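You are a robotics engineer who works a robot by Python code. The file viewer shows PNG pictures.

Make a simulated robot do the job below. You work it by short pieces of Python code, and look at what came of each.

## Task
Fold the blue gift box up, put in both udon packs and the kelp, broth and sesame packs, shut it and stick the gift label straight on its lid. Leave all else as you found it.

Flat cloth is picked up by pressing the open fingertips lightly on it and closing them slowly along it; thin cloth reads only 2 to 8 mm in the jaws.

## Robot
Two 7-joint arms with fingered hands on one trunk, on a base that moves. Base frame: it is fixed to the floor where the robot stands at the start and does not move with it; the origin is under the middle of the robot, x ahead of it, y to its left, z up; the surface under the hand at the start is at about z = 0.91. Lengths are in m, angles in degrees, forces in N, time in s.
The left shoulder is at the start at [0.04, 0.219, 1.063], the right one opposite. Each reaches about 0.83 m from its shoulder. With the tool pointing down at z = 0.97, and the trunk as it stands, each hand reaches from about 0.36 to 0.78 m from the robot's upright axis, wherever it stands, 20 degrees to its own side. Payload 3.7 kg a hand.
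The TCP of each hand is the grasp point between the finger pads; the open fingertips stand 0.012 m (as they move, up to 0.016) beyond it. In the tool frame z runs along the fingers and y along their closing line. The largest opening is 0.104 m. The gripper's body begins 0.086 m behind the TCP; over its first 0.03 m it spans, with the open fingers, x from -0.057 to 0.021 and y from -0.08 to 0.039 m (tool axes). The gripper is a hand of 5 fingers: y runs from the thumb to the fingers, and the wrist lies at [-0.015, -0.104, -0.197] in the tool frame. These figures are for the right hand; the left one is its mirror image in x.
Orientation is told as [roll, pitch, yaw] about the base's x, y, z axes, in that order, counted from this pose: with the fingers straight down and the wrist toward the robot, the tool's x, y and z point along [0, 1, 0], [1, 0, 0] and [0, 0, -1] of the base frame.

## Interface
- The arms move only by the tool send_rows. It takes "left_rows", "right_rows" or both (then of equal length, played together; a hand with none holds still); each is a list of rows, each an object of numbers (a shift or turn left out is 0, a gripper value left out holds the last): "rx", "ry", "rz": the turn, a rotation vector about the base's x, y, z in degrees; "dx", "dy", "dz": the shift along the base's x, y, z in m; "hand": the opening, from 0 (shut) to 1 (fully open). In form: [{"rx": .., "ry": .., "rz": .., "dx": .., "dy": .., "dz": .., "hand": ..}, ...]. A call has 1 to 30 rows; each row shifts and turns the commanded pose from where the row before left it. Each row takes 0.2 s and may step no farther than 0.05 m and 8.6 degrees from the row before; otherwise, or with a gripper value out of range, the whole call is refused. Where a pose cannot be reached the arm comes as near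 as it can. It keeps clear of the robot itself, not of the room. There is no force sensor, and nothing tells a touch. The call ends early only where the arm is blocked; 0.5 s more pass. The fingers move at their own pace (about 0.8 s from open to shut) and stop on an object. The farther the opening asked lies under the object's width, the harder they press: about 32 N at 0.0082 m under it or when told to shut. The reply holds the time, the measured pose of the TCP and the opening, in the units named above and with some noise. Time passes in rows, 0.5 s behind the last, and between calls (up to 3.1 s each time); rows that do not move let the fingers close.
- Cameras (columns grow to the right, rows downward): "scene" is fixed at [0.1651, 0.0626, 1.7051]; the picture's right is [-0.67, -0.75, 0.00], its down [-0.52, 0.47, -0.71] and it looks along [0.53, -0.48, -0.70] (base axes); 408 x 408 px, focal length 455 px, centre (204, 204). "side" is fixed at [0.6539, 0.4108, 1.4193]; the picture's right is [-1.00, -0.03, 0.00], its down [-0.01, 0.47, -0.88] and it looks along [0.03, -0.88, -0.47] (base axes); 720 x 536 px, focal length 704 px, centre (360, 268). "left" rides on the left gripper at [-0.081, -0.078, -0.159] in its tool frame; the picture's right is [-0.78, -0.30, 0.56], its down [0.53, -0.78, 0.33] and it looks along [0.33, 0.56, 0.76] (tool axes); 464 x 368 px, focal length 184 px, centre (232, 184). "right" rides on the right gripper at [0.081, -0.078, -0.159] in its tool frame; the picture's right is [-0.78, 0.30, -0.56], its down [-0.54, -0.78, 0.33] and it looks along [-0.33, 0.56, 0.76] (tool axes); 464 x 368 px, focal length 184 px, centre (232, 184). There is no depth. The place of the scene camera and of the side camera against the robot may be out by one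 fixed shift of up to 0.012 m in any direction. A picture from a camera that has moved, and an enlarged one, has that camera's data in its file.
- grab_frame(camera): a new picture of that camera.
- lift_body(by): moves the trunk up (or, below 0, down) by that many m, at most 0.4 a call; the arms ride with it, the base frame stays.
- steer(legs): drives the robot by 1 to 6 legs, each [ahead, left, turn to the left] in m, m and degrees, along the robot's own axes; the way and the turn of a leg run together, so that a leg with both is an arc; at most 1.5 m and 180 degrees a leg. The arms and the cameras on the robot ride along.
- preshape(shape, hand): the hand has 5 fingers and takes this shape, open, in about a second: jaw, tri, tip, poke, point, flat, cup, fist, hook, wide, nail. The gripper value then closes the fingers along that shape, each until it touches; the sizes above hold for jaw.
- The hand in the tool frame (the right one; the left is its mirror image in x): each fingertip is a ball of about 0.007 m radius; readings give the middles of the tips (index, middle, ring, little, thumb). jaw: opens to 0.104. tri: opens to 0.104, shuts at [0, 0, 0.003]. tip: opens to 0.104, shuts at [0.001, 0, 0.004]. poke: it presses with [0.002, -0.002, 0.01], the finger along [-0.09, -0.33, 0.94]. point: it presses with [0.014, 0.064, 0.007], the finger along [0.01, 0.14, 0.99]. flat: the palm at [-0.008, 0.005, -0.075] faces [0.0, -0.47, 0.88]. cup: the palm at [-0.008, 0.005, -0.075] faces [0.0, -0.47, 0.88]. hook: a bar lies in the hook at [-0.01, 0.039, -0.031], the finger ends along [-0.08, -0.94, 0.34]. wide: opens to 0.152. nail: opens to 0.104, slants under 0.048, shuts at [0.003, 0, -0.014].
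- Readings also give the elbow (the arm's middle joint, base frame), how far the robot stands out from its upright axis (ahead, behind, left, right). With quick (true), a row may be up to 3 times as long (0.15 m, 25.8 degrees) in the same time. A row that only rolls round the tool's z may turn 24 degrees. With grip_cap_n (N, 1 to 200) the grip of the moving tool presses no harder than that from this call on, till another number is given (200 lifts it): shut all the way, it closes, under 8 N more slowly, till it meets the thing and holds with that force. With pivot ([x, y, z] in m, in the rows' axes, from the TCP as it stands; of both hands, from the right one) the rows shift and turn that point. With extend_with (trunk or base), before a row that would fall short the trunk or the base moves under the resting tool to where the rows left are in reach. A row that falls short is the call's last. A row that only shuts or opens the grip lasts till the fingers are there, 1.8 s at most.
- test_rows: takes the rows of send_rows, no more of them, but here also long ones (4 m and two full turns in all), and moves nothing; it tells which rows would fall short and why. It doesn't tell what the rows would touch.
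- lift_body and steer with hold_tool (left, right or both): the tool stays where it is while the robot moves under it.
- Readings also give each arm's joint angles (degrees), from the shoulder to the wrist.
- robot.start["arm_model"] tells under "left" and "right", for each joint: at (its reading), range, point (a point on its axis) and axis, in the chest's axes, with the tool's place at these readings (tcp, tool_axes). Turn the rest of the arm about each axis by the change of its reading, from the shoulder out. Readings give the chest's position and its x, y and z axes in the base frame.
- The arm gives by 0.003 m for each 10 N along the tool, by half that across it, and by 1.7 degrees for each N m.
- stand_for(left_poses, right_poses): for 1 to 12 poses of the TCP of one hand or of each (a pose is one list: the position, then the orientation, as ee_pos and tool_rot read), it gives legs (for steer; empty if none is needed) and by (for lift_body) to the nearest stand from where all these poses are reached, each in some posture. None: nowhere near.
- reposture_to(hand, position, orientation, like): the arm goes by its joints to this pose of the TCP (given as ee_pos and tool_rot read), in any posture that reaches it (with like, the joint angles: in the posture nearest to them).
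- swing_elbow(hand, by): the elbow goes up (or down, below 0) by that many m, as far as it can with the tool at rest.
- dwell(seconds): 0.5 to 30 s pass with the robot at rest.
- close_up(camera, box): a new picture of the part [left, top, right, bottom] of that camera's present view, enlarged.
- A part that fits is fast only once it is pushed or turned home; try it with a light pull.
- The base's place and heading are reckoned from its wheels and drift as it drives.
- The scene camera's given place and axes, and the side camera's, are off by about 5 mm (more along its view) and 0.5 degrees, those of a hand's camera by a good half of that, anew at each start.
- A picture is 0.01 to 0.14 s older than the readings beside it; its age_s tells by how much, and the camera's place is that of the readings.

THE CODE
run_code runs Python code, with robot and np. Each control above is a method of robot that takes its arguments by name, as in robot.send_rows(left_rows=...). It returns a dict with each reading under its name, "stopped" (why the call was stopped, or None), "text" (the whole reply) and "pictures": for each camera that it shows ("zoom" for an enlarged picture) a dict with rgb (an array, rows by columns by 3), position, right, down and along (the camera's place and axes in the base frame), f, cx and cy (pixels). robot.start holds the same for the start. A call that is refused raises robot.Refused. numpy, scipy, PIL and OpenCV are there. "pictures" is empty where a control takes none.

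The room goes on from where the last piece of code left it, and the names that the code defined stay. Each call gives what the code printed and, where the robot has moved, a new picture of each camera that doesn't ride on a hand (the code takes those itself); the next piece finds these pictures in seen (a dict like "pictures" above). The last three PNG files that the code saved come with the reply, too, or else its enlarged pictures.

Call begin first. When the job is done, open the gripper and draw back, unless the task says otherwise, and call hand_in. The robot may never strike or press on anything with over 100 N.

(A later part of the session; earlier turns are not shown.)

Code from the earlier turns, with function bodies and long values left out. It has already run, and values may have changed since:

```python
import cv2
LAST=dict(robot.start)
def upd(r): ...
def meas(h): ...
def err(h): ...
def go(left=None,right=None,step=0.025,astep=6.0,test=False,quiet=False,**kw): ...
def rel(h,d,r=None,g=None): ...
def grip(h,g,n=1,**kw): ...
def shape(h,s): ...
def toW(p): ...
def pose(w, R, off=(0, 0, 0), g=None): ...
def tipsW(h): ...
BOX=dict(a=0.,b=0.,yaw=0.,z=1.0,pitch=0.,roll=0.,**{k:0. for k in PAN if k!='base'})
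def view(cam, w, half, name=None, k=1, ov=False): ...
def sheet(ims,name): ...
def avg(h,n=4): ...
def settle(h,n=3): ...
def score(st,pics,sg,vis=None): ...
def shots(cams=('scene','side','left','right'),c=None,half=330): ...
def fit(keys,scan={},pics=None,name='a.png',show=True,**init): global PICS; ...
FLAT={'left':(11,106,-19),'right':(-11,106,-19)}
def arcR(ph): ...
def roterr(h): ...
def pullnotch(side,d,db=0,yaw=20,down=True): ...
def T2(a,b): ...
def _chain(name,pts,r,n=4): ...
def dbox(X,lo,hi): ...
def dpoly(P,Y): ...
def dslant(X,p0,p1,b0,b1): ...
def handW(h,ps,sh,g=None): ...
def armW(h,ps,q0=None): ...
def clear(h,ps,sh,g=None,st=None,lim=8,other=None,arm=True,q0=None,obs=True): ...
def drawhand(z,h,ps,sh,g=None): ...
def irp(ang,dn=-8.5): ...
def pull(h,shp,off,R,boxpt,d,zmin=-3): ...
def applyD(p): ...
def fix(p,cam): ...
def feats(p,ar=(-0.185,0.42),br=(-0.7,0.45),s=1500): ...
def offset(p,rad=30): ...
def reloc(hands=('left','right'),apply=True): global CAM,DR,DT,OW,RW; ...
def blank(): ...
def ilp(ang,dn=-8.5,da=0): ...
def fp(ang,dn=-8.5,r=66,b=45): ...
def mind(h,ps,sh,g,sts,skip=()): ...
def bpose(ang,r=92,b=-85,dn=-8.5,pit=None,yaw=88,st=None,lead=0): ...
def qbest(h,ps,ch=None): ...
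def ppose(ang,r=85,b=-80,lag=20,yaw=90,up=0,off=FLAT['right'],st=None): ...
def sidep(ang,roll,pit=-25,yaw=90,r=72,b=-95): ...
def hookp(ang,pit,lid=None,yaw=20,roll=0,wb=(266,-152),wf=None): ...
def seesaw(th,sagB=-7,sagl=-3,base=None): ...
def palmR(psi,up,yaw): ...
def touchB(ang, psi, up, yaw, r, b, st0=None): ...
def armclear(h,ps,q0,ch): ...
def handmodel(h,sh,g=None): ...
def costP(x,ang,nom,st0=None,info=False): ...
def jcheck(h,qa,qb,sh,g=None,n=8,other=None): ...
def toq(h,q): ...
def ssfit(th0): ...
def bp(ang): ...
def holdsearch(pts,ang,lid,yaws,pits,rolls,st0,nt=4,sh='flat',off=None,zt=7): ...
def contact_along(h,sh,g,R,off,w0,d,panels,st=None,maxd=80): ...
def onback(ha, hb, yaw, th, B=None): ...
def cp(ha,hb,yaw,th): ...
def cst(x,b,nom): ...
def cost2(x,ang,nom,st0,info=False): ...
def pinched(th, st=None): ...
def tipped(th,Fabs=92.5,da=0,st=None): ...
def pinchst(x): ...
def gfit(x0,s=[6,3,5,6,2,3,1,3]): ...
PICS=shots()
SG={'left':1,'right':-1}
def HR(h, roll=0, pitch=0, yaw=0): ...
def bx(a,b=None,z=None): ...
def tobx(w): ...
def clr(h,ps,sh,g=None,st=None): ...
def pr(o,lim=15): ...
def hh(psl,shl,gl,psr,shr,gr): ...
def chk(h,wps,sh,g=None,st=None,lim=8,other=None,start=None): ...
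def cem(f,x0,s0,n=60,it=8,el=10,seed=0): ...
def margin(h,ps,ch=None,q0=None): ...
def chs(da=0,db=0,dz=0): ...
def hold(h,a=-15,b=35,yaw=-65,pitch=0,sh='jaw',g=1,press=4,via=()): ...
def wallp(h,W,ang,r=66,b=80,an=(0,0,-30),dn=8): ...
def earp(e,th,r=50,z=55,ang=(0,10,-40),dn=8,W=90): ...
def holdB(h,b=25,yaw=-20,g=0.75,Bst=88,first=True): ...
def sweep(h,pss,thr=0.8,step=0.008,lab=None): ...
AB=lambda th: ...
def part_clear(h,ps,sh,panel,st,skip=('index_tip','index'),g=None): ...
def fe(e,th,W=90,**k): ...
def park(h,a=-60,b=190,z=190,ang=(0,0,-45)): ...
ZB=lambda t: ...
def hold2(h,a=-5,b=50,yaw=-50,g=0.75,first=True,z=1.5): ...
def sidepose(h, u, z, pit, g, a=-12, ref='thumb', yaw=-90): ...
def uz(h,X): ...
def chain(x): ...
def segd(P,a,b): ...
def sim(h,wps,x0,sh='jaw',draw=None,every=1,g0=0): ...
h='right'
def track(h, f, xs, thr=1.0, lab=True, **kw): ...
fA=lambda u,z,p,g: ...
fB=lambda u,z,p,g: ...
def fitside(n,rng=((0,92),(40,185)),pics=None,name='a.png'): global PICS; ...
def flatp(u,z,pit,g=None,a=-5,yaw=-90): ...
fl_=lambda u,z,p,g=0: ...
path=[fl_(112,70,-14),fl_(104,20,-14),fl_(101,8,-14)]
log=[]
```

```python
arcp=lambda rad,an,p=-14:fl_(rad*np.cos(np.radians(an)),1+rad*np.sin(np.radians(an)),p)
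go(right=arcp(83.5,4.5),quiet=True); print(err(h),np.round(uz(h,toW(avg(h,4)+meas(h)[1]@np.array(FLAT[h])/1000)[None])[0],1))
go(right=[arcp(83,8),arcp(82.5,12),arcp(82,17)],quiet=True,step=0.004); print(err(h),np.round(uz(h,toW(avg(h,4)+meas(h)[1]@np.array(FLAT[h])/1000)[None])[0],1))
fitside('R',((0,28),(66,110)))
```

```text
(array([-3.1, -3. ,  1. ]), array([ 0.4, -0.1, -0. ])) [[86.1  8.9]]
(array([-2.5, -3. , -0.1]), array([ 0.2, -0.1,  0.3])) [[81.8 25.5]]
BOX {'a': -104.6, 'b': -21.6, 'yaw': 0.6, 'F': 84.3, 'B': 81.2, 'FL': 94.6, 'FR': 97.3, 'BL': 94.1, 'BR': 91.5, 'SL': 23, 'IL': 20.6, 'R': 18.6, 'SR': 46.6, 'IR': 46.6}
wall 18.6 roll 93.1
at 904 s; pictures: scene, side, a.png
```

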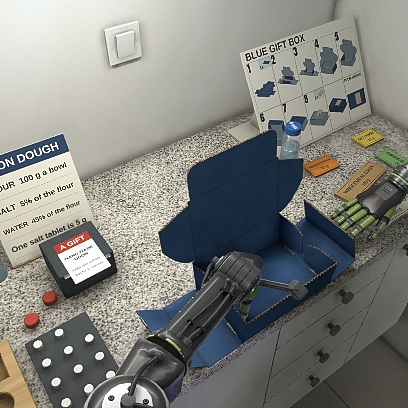

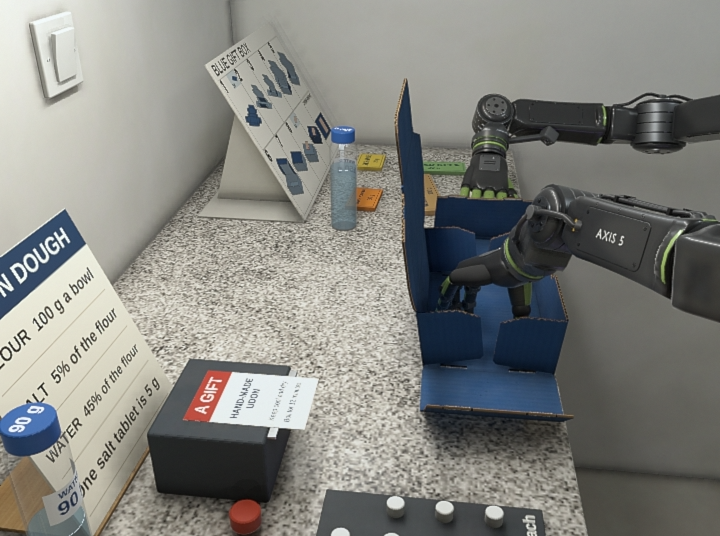

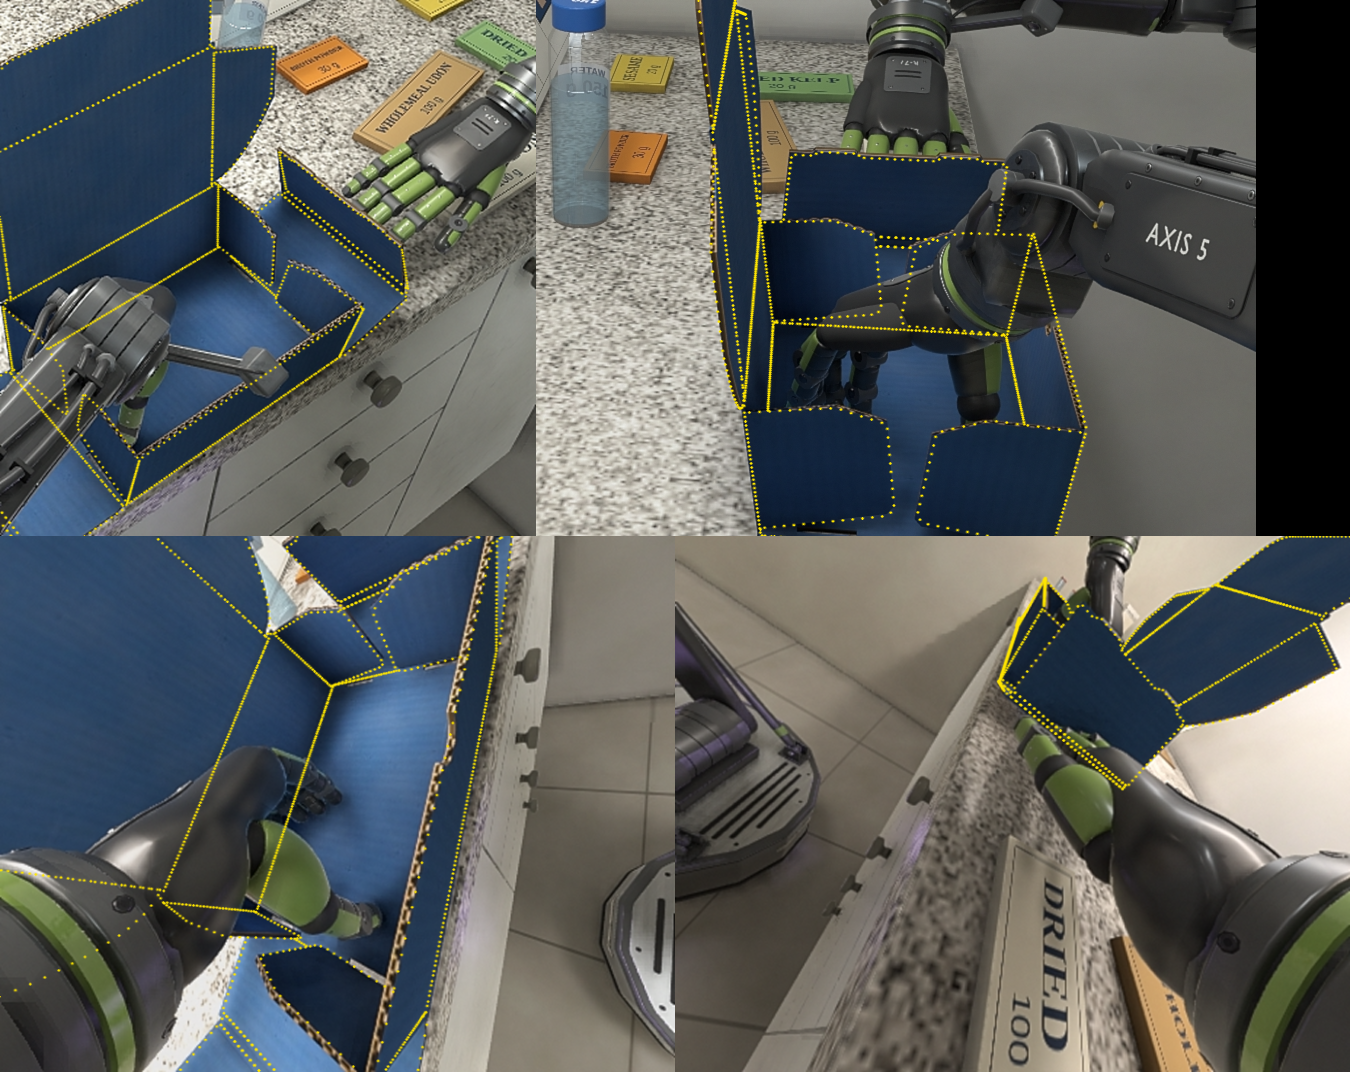

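```python
ok=sweep(h,[arcp(79,20,-18),arcp(76,26,-22),arcp(73,36,-26),arcp(70,46,-30),arcp(68,54,-33)],step=0.005,thr=1.2)
print(err(h)); fitside('R',((30,76),(60,110)))
```

```text
LOAD [(0, 0.99), (1, 0.93), (2, 1.86)]
(array([-2.2, -4.5,  2.7]), array([ 1.6, -0.9, -0.4]))
BOX {'a': -104.7, 'b': -21.6, 'yaw': 0.6, 'F': 84.0, 'B': 81.0, 'FL': 94.6, 'FR': 97.3, 'BL': 94.1, 'BR': 91.5, 'SL': 23, 'IL': 20.6, 'R': 38.2, 'SR': 41.7, 'IR': 41.7}
wall 38.2 roll 83.5
at 907 s; pictures: scene, side, a.png
```

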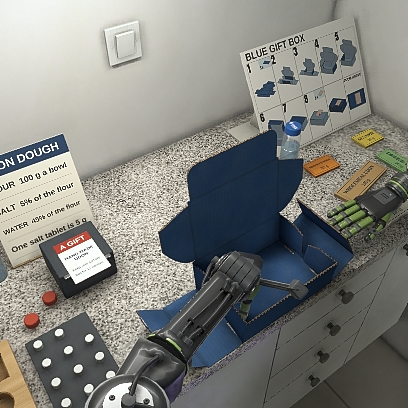

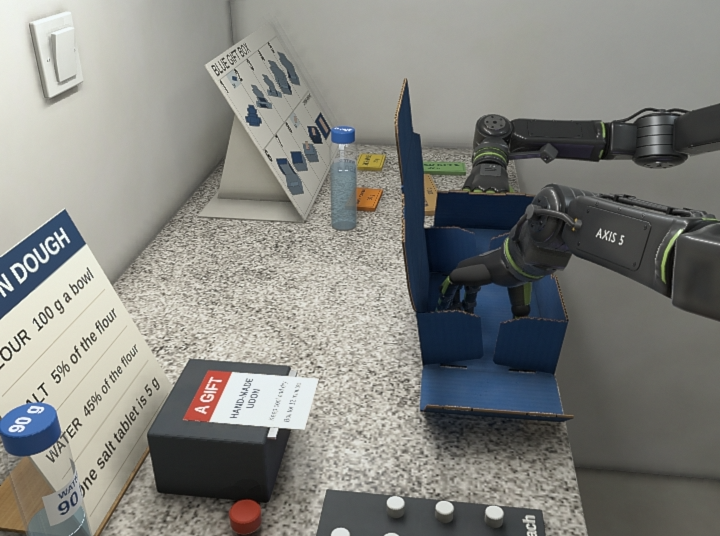

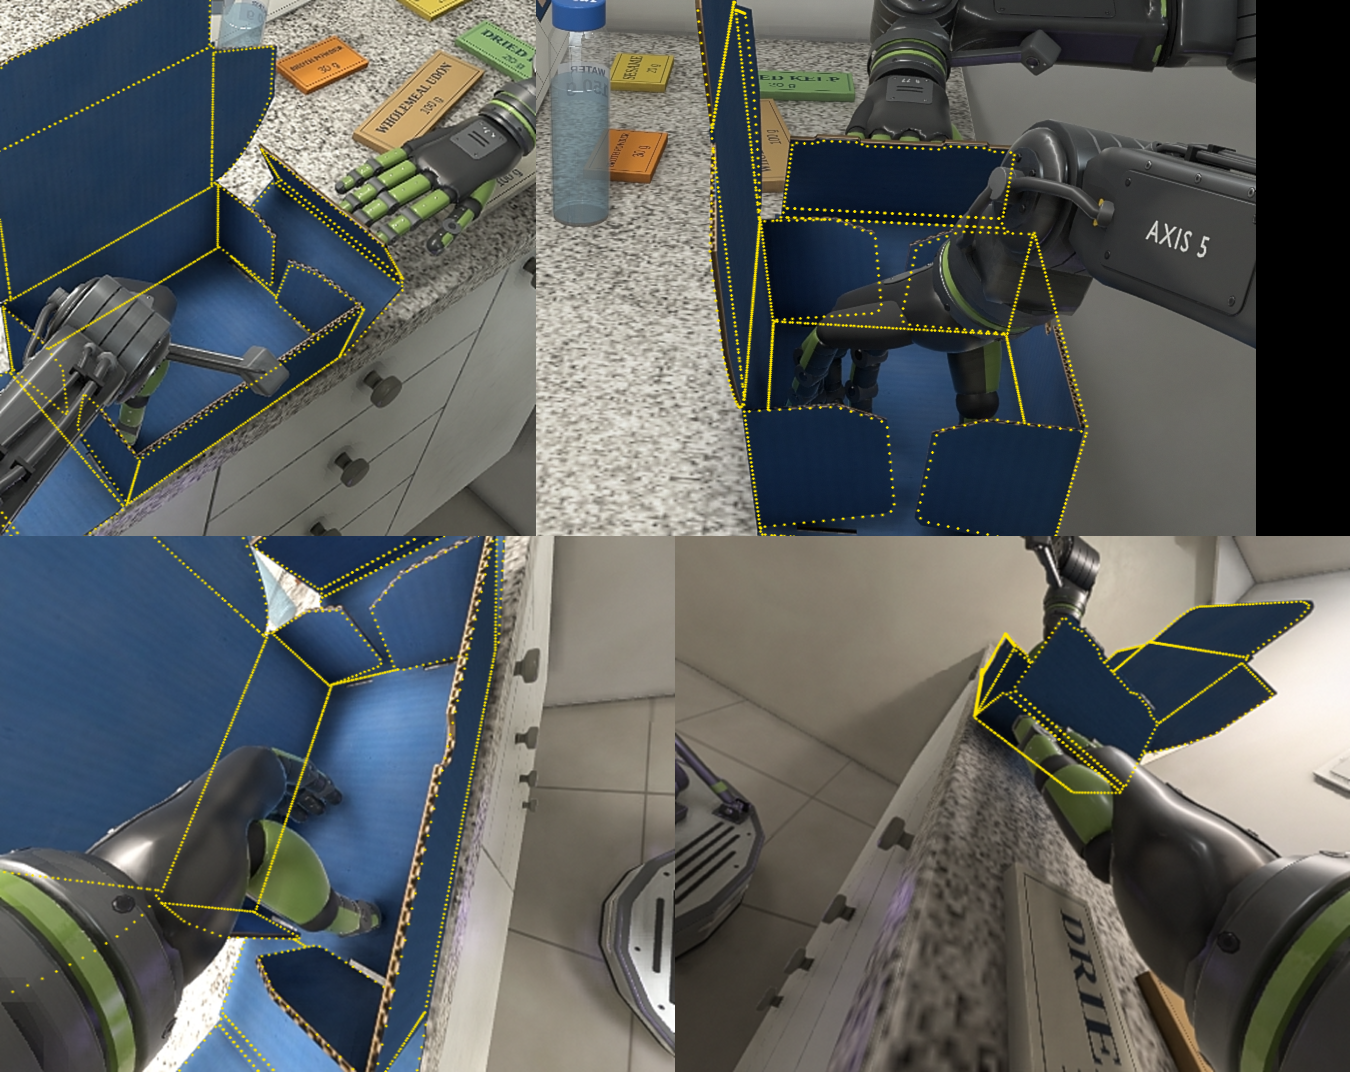

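```python
go(right=[arcp(82,37,-26),arcp(84,26,-22),arcp(96,18,-18),fl_(96,9,-15)],quiet=True,step=0.006); print(err(h))
fitside('R',((4,40),(60,100)))
```

```text
(array([-2. , -4. , -0.9]), array([ 0.2, -0.1,  0. ]))
BOX {'a': -104.6, 'b': -21.3, 'yaw': 0.6, 'F': 83.7, 'B': 81.2, 'FL': 94.6, 'FR': 97.3, 'BL': 94.1, 'BR': 91.5, 'SL': 23, 'IL': 20.6, 'R': 16.5, 'SR': 39.7, 'IR': 39.7}
wall 16.5 roll 79.4
at 910 s; pictures: scene, side, a.png
```

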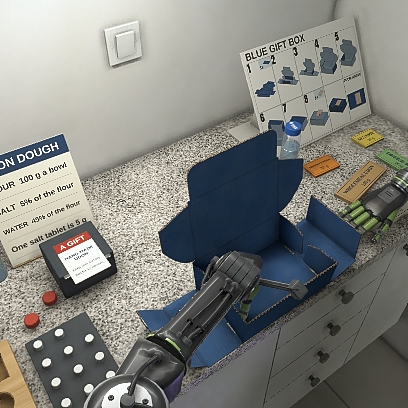

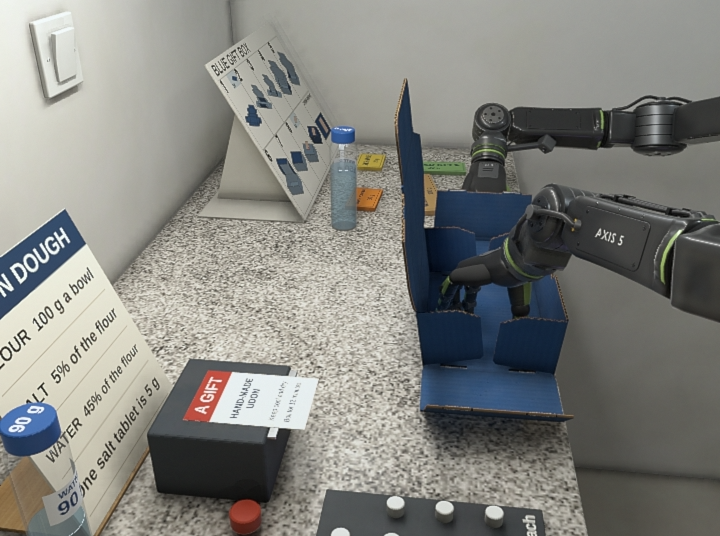

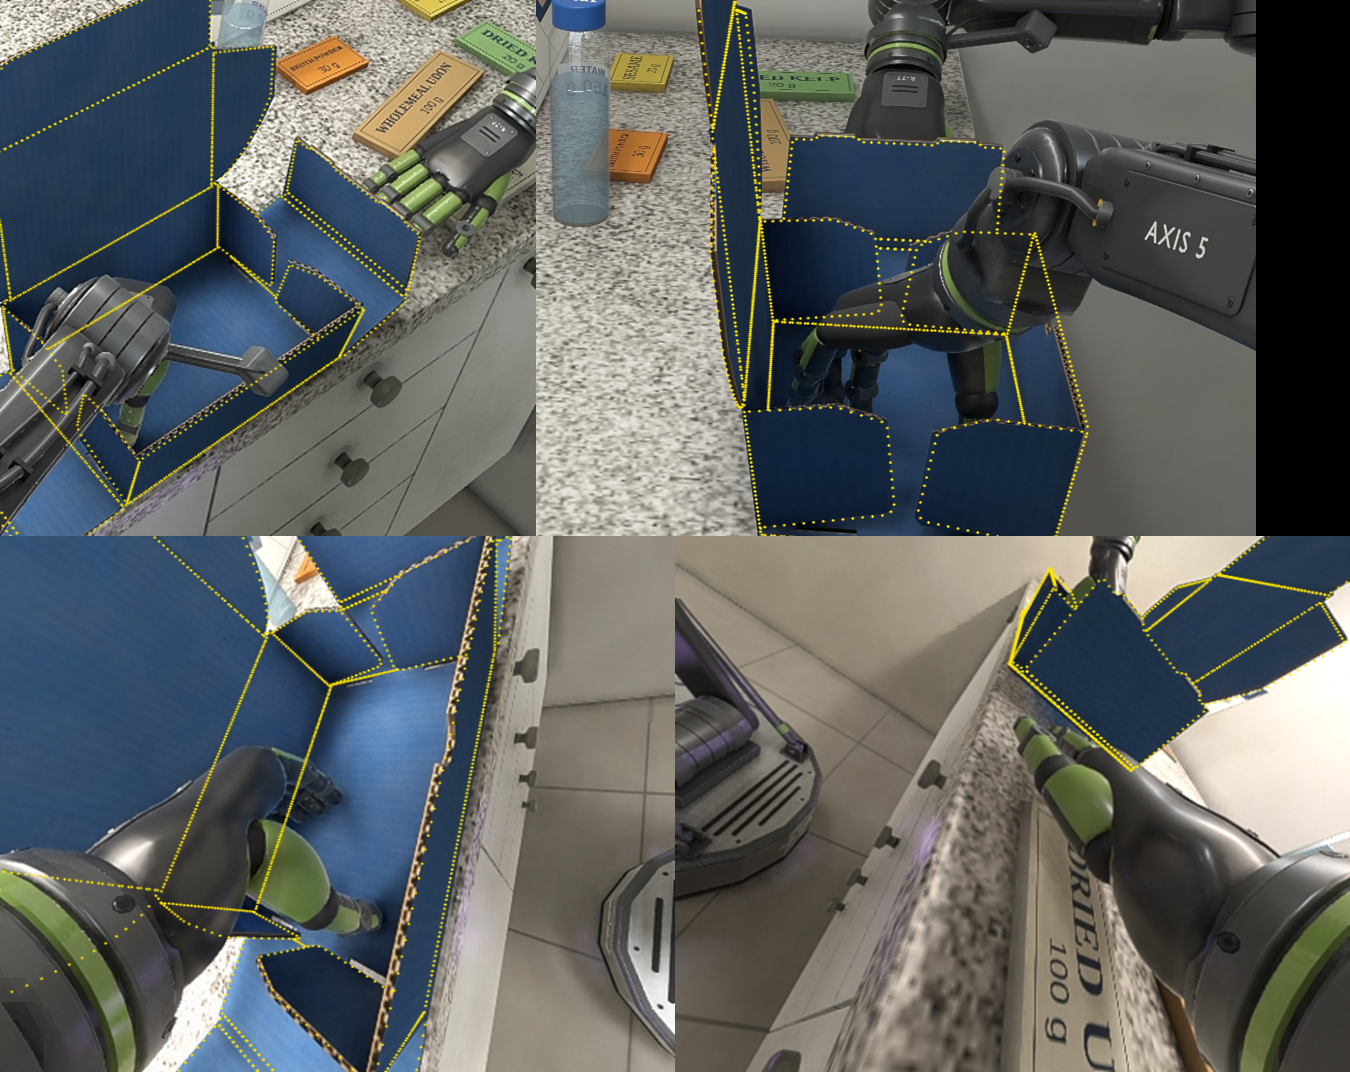

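```python
settle(h,5)
go(right=[fl_(80,8.5,-17),fl_(66,8.5,-18)],quiet=True,step=0.008)
ok=sweep(h,[arcp(65,14,-21),arcp(65,24,-25),arcp(65,36,-29),arcp(65,50,-33),arcp(65,64,-35),arcp(65,74,-35),arcp(65,80,-35)],step=0.006,thr=1.8)
print(err(h)); fitside('R',((60,96),(60,100)))
```

```text
[(0, 0.27), (1, 0.44), (2, 0.8), (3, 0.21), (4, 0.26), (5, 0.19), (6, 0.31)]
(array([1.6, 2.6, 0.7]), array([ 0.2, -0.2,  0.2]))
BOX {'a': -104.7, 'b': -21.6, 'yaw': 0.6, 'F': 84.3, 'B': 81.5, 'FL': 94.6, 'FR': 97.3, 'BL': 94.1, 'BR': 91.5, 'SL': 23, 'IL': 20.6, 'R': 91.7, 'SR': 38.8, 'IR': 38.7}
wall 91.7 roll 77.5
at 921 s; pictures: scene, side, a.png
```

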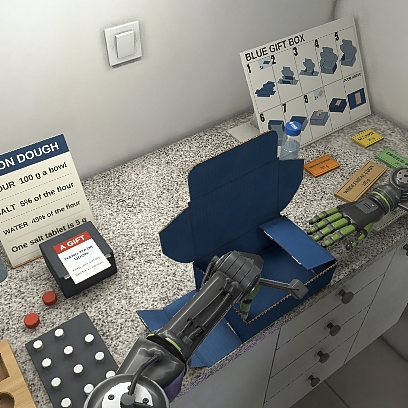

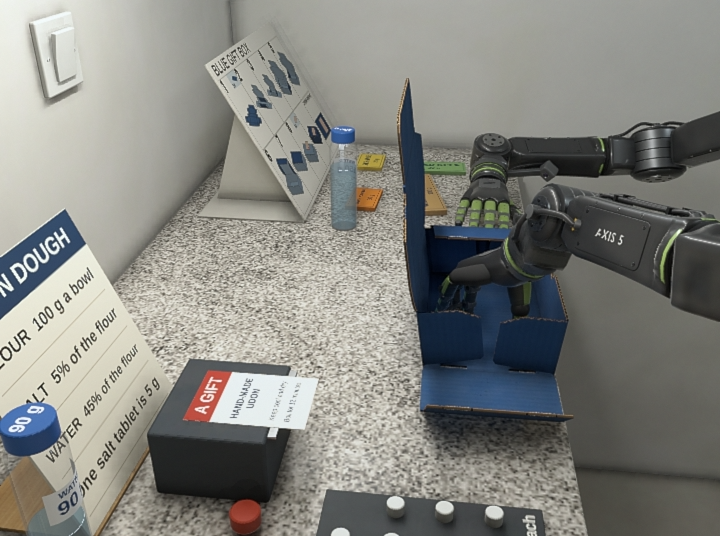

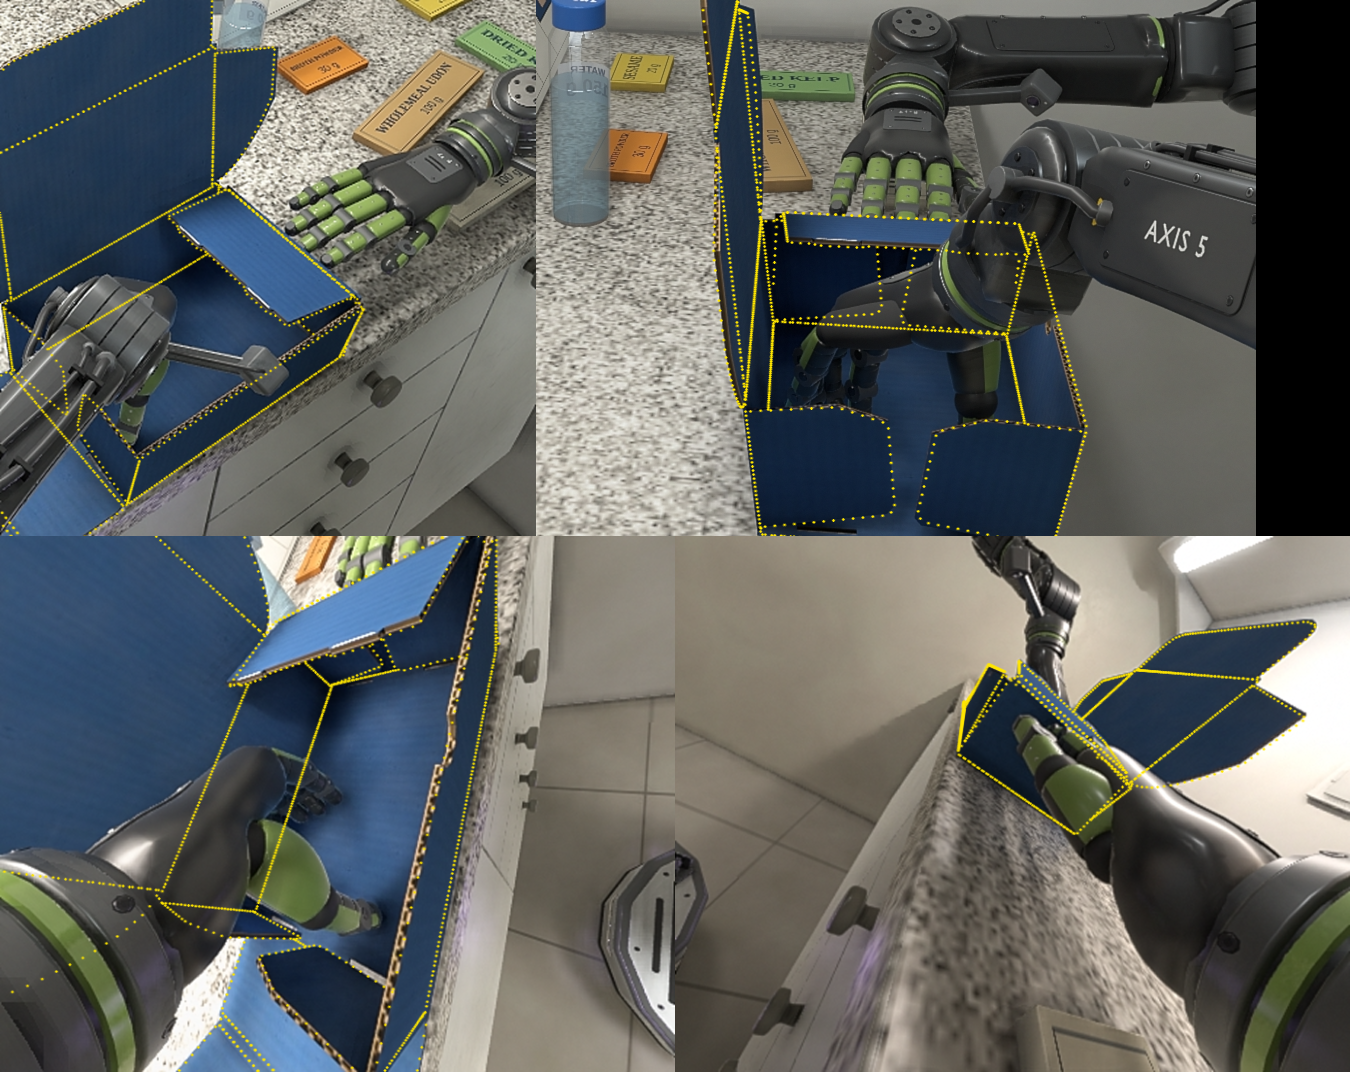

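```python
go(right=[arcp(65,64,-35),arcp(65,46,-30),arcp(75,34,-28),fl_(120,60,-28),fl_(150,110,-28)],quiet=True,step=0.01)
fitside('R',((36,70),(60,100)))
shape(h,'jaw'); grip(h,0.6,2)
B_=((75,47,-58,0.6),(50,47,-58,0.6),(32,53,-57,0.6),(18,57,-54,0.6),(10,58,-46,0.62),(9.5,58,-34,0.62),(9.5,58,-22,0.62),(9.5,55,-10,0.58),(9.5,50,0,0.5),(9,46,2,0.36),(8.5,43,2,0.22),(8,42,0,0.12))
PB=[fB(*x) for x in B_]
x,tp=sim(h,PB,[BOX['R'],BOX['SR'],BOX['IR']],draw='b.png')
chk(h,[fB(130,80,-50,0.6),PB[0]],'jaw',0.6,lim=25)
```

```text
BOX {'a': -104.8, 'b': -21.6, 'yaw': 0.6, 'F': 84.0, 'B': 81.5, 'FL': 94.6, 'FR': 97.3, 'BL': 94.1, 'BR': 91.5, 'SL': 23, 'IL': 20.6, 'R': 56.0, 'SR': 39.1, 'IR': 39.1}
wall 56.0 roll 78.2
0 [56. 39. 39.] dir 134 edge [-11. 127.] []
1 [58. 41. 41.] dir 139 edge [-18. 124.] [('I', 'index_tip', 0.0)]
2 [66. 39. 39.] dir 145 edge [-33. 123.] [('R', 'thumb_tip', 0.2), ('I', 'middle_tip', 0.0)]
3 [80. 39. 39.] dir 158 edge [-61. 112.] [('R', 'thumb_tip', 0.4)]
4 [88. 39. 39.] dir 166 edge [-76. 103.] [('R', 'thumb_tip', 0.5)]
5 [88. 41. 41.] dir 171 edge [-78.  97.] [('R', 'thumb_tip', 0.5), ('I', 'index_tip', 0.0)]
6 [89. 48. 48.] dir 185 edge [-80.  77.] [('R', 'thumb_tip', 0.4), ('I', 'index_tip', 0.1)]
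7 [89. 57. 56.] dir 202 edge [-75.  54.] [('R', 'thumb_tip', 0.4), ('I', 'index_tip', 0.1)]
8 [88. 66. 65.] dir 219 edge [-63.  33.] [('R', 'thumb_tip', 0.5), ('I', 'index_tip', 0.2)]
9 [88. 73. 72.] dir 233 edge [-51.  20.] [('R', 'thumb_tip', 0.8), ('I', 'middle_tip', 0.3)]
10 [89. 80. 80.] dir 249 edge [-33.   9.] [('R', 'thumb_tip', 0.9), ('I', 'index_tip', 0.4)]
11 [86. 87. 83.] dir 256 edge [-20.   5.] [('R', 'thumb_tip', 3.3), ('I', 'middle_tip', 0.4)]
path right {'IR': (12, 'middle_tip'), 'counter': (20, 'thumb_tip'), 'packs': (3, 'thumb_tip')} ik 0.2 [ 43.  39. -29.  65. 143. -86. -85.]
at 929 s; pictures: scene, side, a.png, b.png
```

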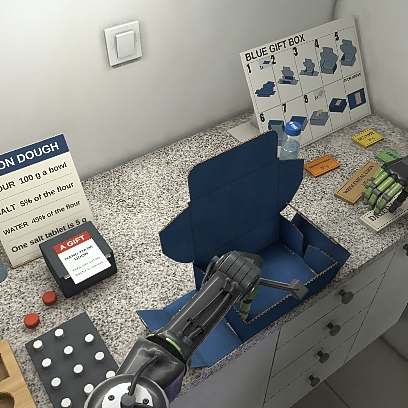

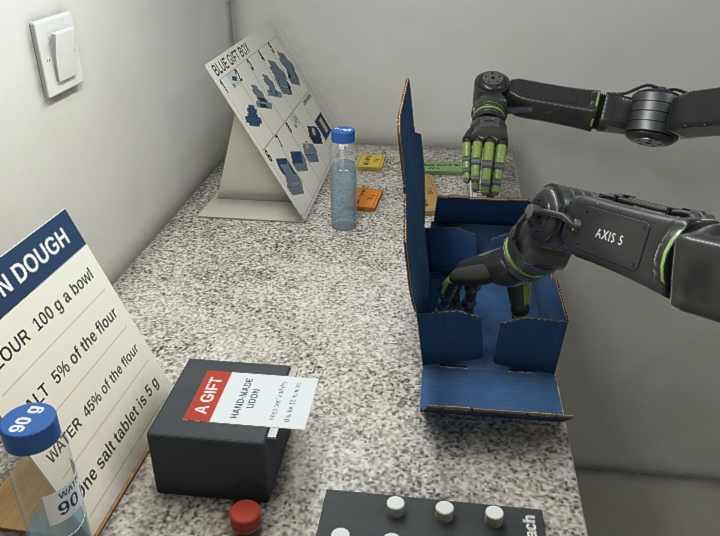

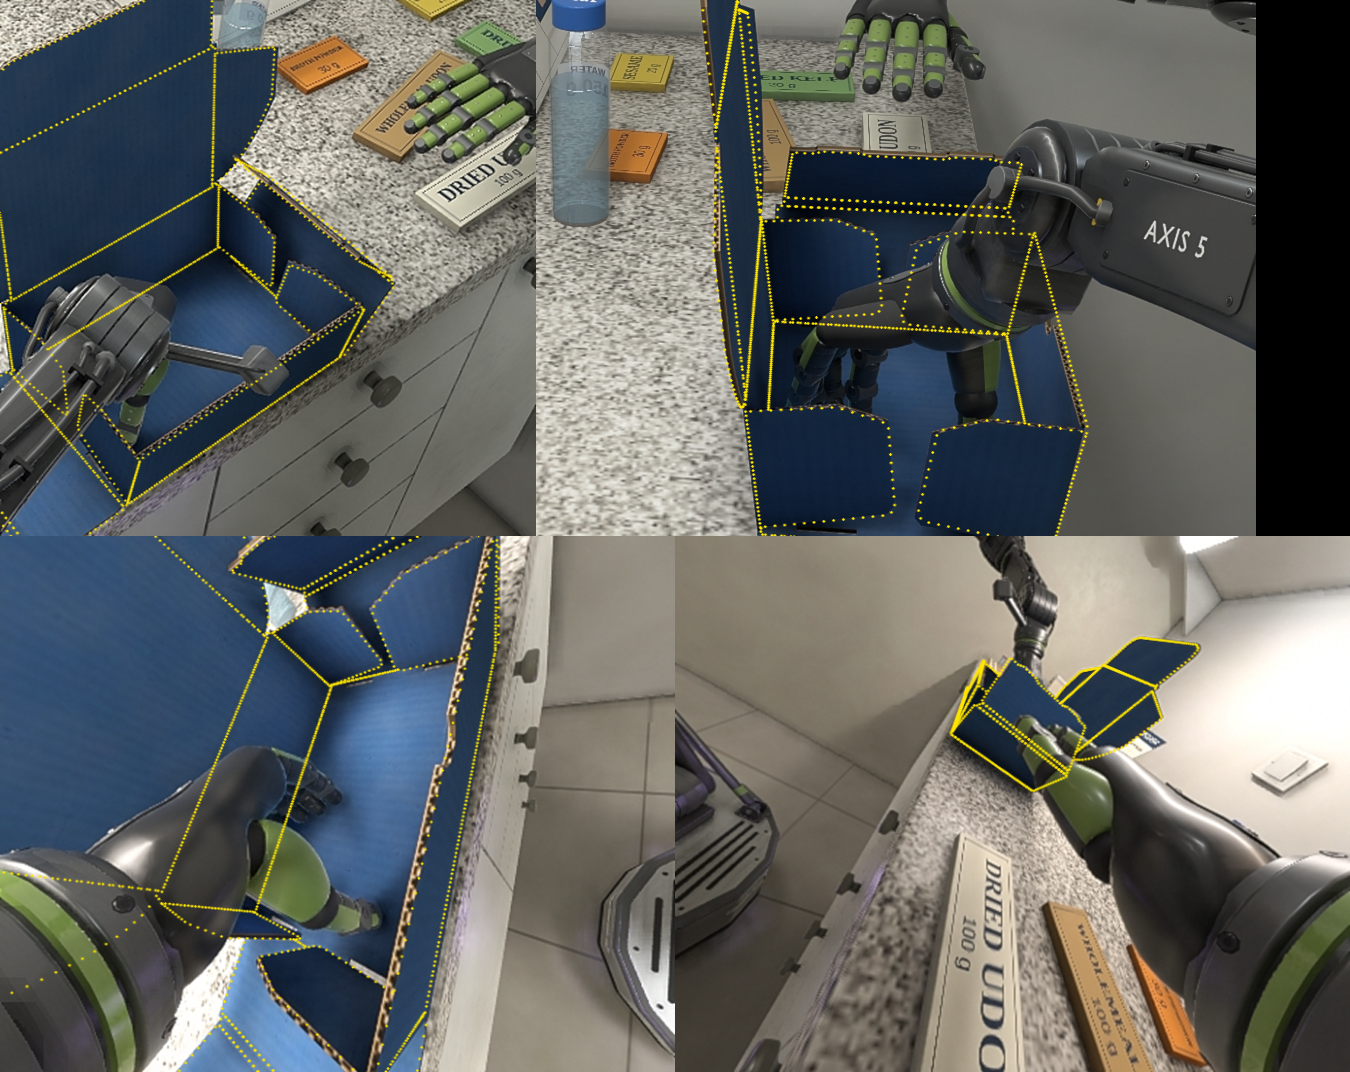

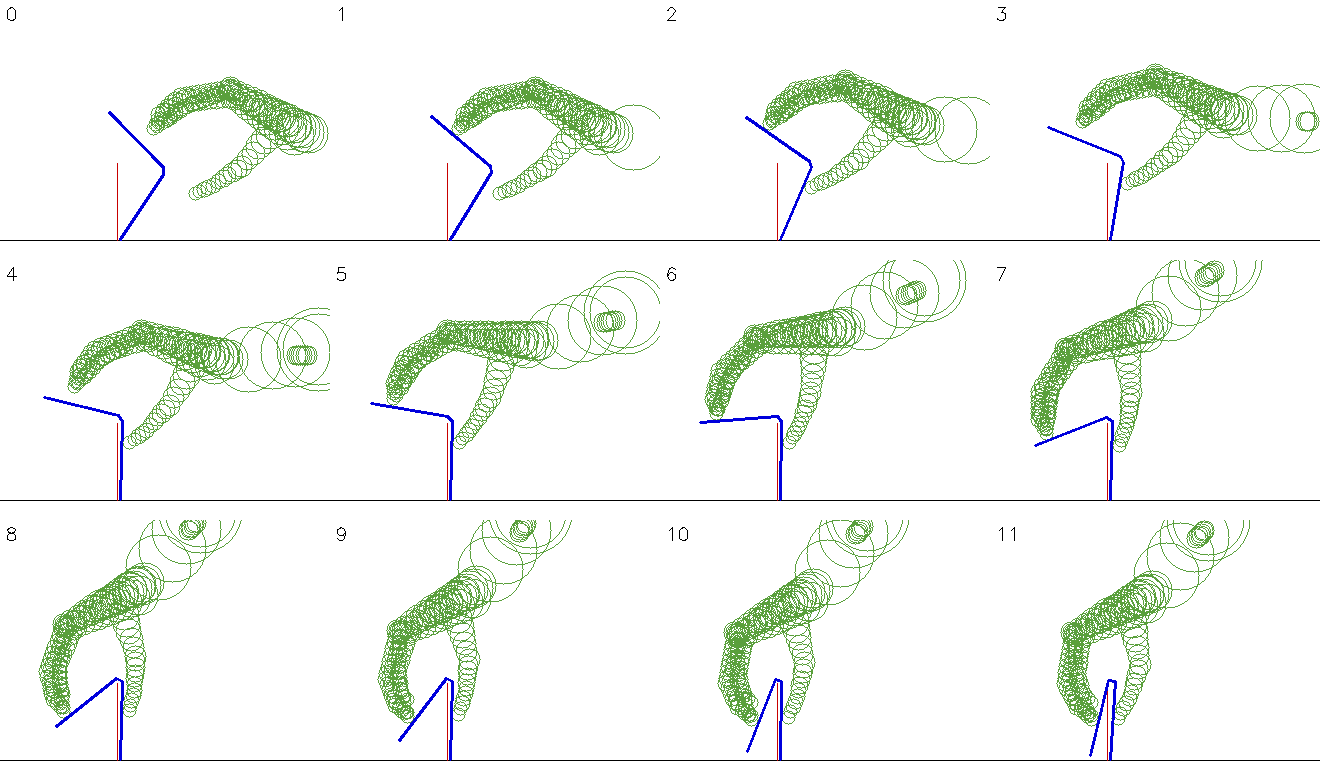

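```python
B_=((75,47,-58,0.6),(50,47,-58,0.6),(32,53,-57,0.6),(18,57,-54,0.6),(11,58,-46,0.6),(10,58,-34,0.6),(10,58,-22,0.6),(10,55,-10,0.6),(9.5,48,0,0.5),(9,40,2,0.38),(8.5,34,2,0.25),(8,31,0,0.15))
path=[rel(h,[0,0,0.035]),fB(130,75,-50,0.6),fB(*B_[0])]; chk(h,path[1:],'jaw',0.6,lim=25,start=path[0][:2]); go(right=path,quiet=True,step=0.015); settle(h,5)
ok=track(h,fB,((76,47,-58,0.6),)+B_[:8],thr=1.5)
print(err(h),np.round(uz(h,tipsW(h))[0]).tolist()); fitside('R',((76,96),(90,140)))
```

```text
path right {'IR': (12, 'middle_tip')} ik 0.2 [ 43.  39. -29.  65. 143. -86. -85.] 
[((75.0, 47.0, -58.0, 0.6), 0.29), ((50.0, 47.0, -58.0, 0.6), 0.24), ((32.0, 53.0, -57.0, 0.6), 0.31), ((18.0, 57.0, -54.0, 0.6), 0.12), ((11.0, 58.0, -46.0, 0.6), 0.22), ((10.0, 58.0, -34.0, 0.6), 0.26), ((10.0, 58.0, -22.0, 0.6), 0.35), ((10.0, 55.0, -10.0, 0.6), 0.31)]
(array([-0.5, -0.8,  2.1]), array([-0.3,  0. ,  0.1])) [[-60.0, 68.0], [-59.0, 70.0], [-55.0, 72.0], [-55.0, 84.0], [10.0, 58.0]]
BOX {'a': -104.8, 'b': -21.6, 'yaw': 0.5, 'F': 87.1, 'B': 84.6, 'FL': 94.6, 'FR': 97.3, 'BL': 94.1, 'BR': 91.5, 'SL': 23, 'IL': 20.6, 'R': 90.4, 'SR': 56.8, 'IR': 56.6}
wall 90.4 roll 113.4
at 944 s; pictures: scene, side, a.png
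```

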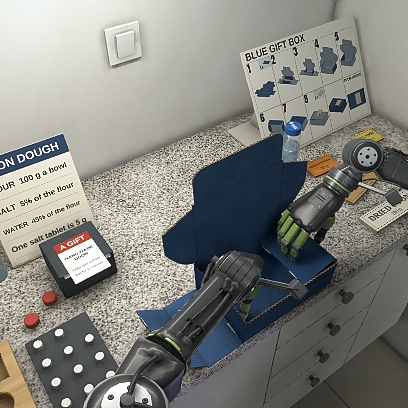

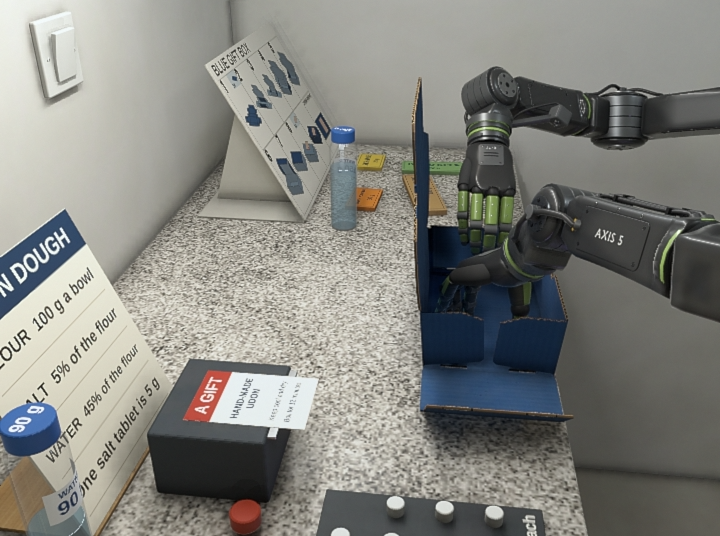

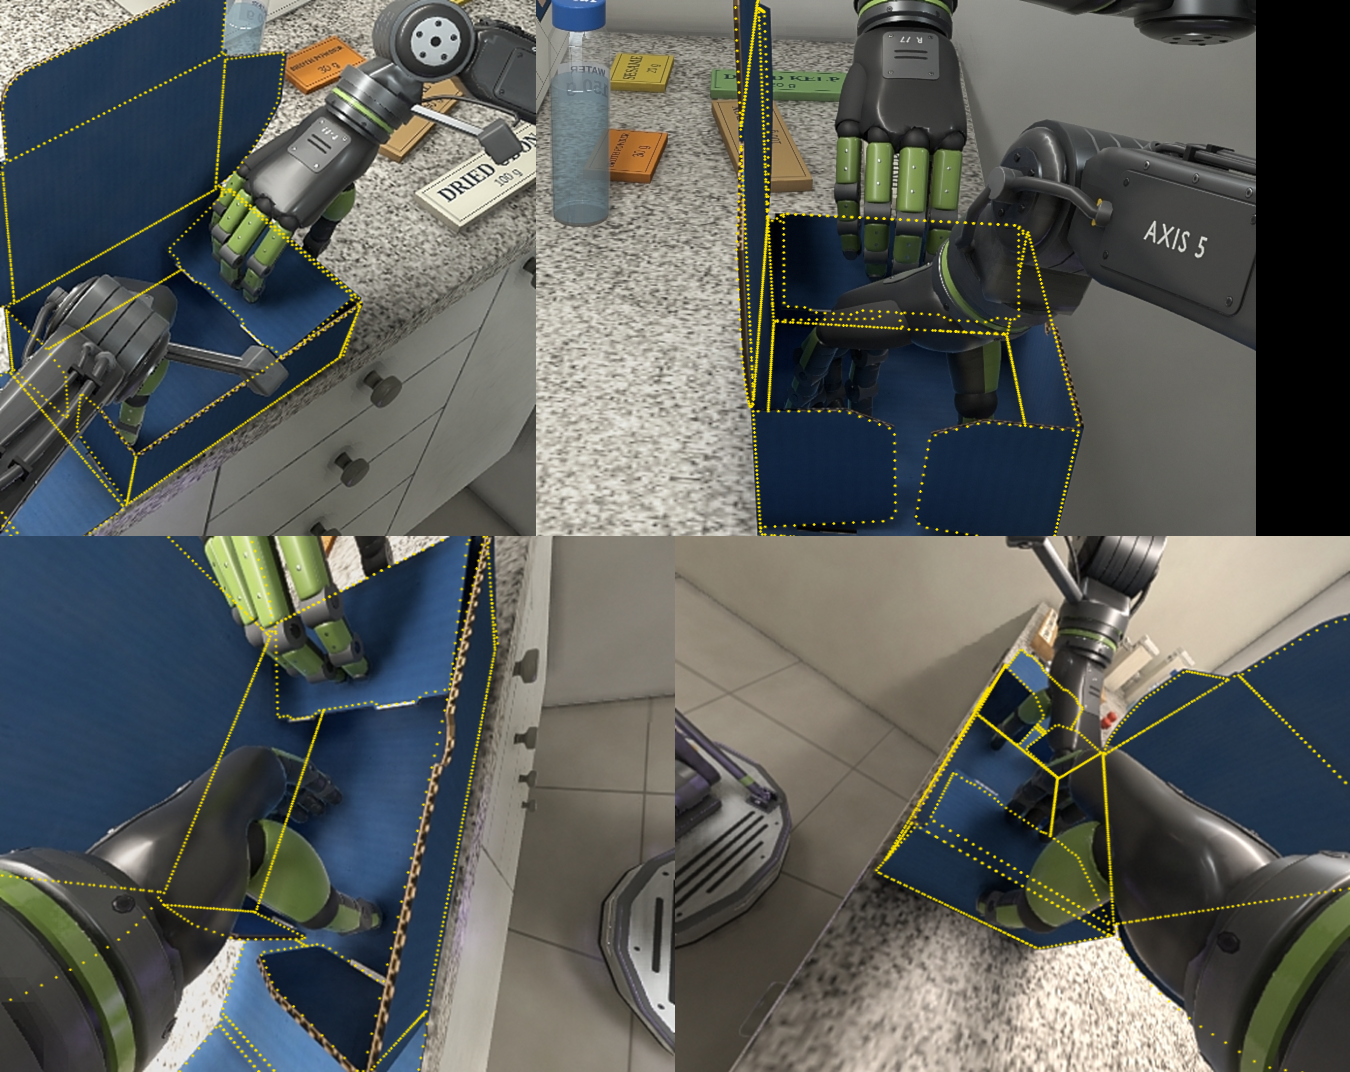

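```python
ok=track(h,fB,B_[7:11],thr=1.5)
print(err(h),np.round(uz(h,tipsW(h))[0]).tolist(),LAST[h+'_gripper_width']); fitside('R',((80,96),(140,182)))
z1=view('left',bx(0,-110,15),95); z2=view('scene',bx(0,-110,25),95); sheet([cv2.resize(z1['im'],None,fx=1.6,fy=1.6),cv2.resize(z2['im'],None,fx=1.45,fy=1.45)],'b.png')
```

```text
[((9.5, 48.0, 0.0, 0.5), 0.24), ((9.0, 40.0, 2.0, 0.38), 0.3), ((8.5, 34.0, 2.0, 0.25), 0.54)]
(array([ 0.1, -1.7,  3.1]), array([-0.3,  0.4,  0.2])) [[-28.0, 36.0], [-29.0, 35.0], [-32.0, 39.0], [-30.0, 51.0], [7.0, 38.0]] 0.028
BOX {'a': -105.4, 'b': -20.9, 'yaw': 0.5, 'F': 87.8, 'B': 85.9, 'FL': 94.6, 'FR': 97.3, 'BL': 94.1, 'BR': 91.5, 'SL': 23, 'IL': 20.6, 'R': 89.2, 'SR': 76.0, 'IR': 76.0}
wall 89.2 roll 152.0
at 947 s; pictures: scene, side, a.png, b.png
```

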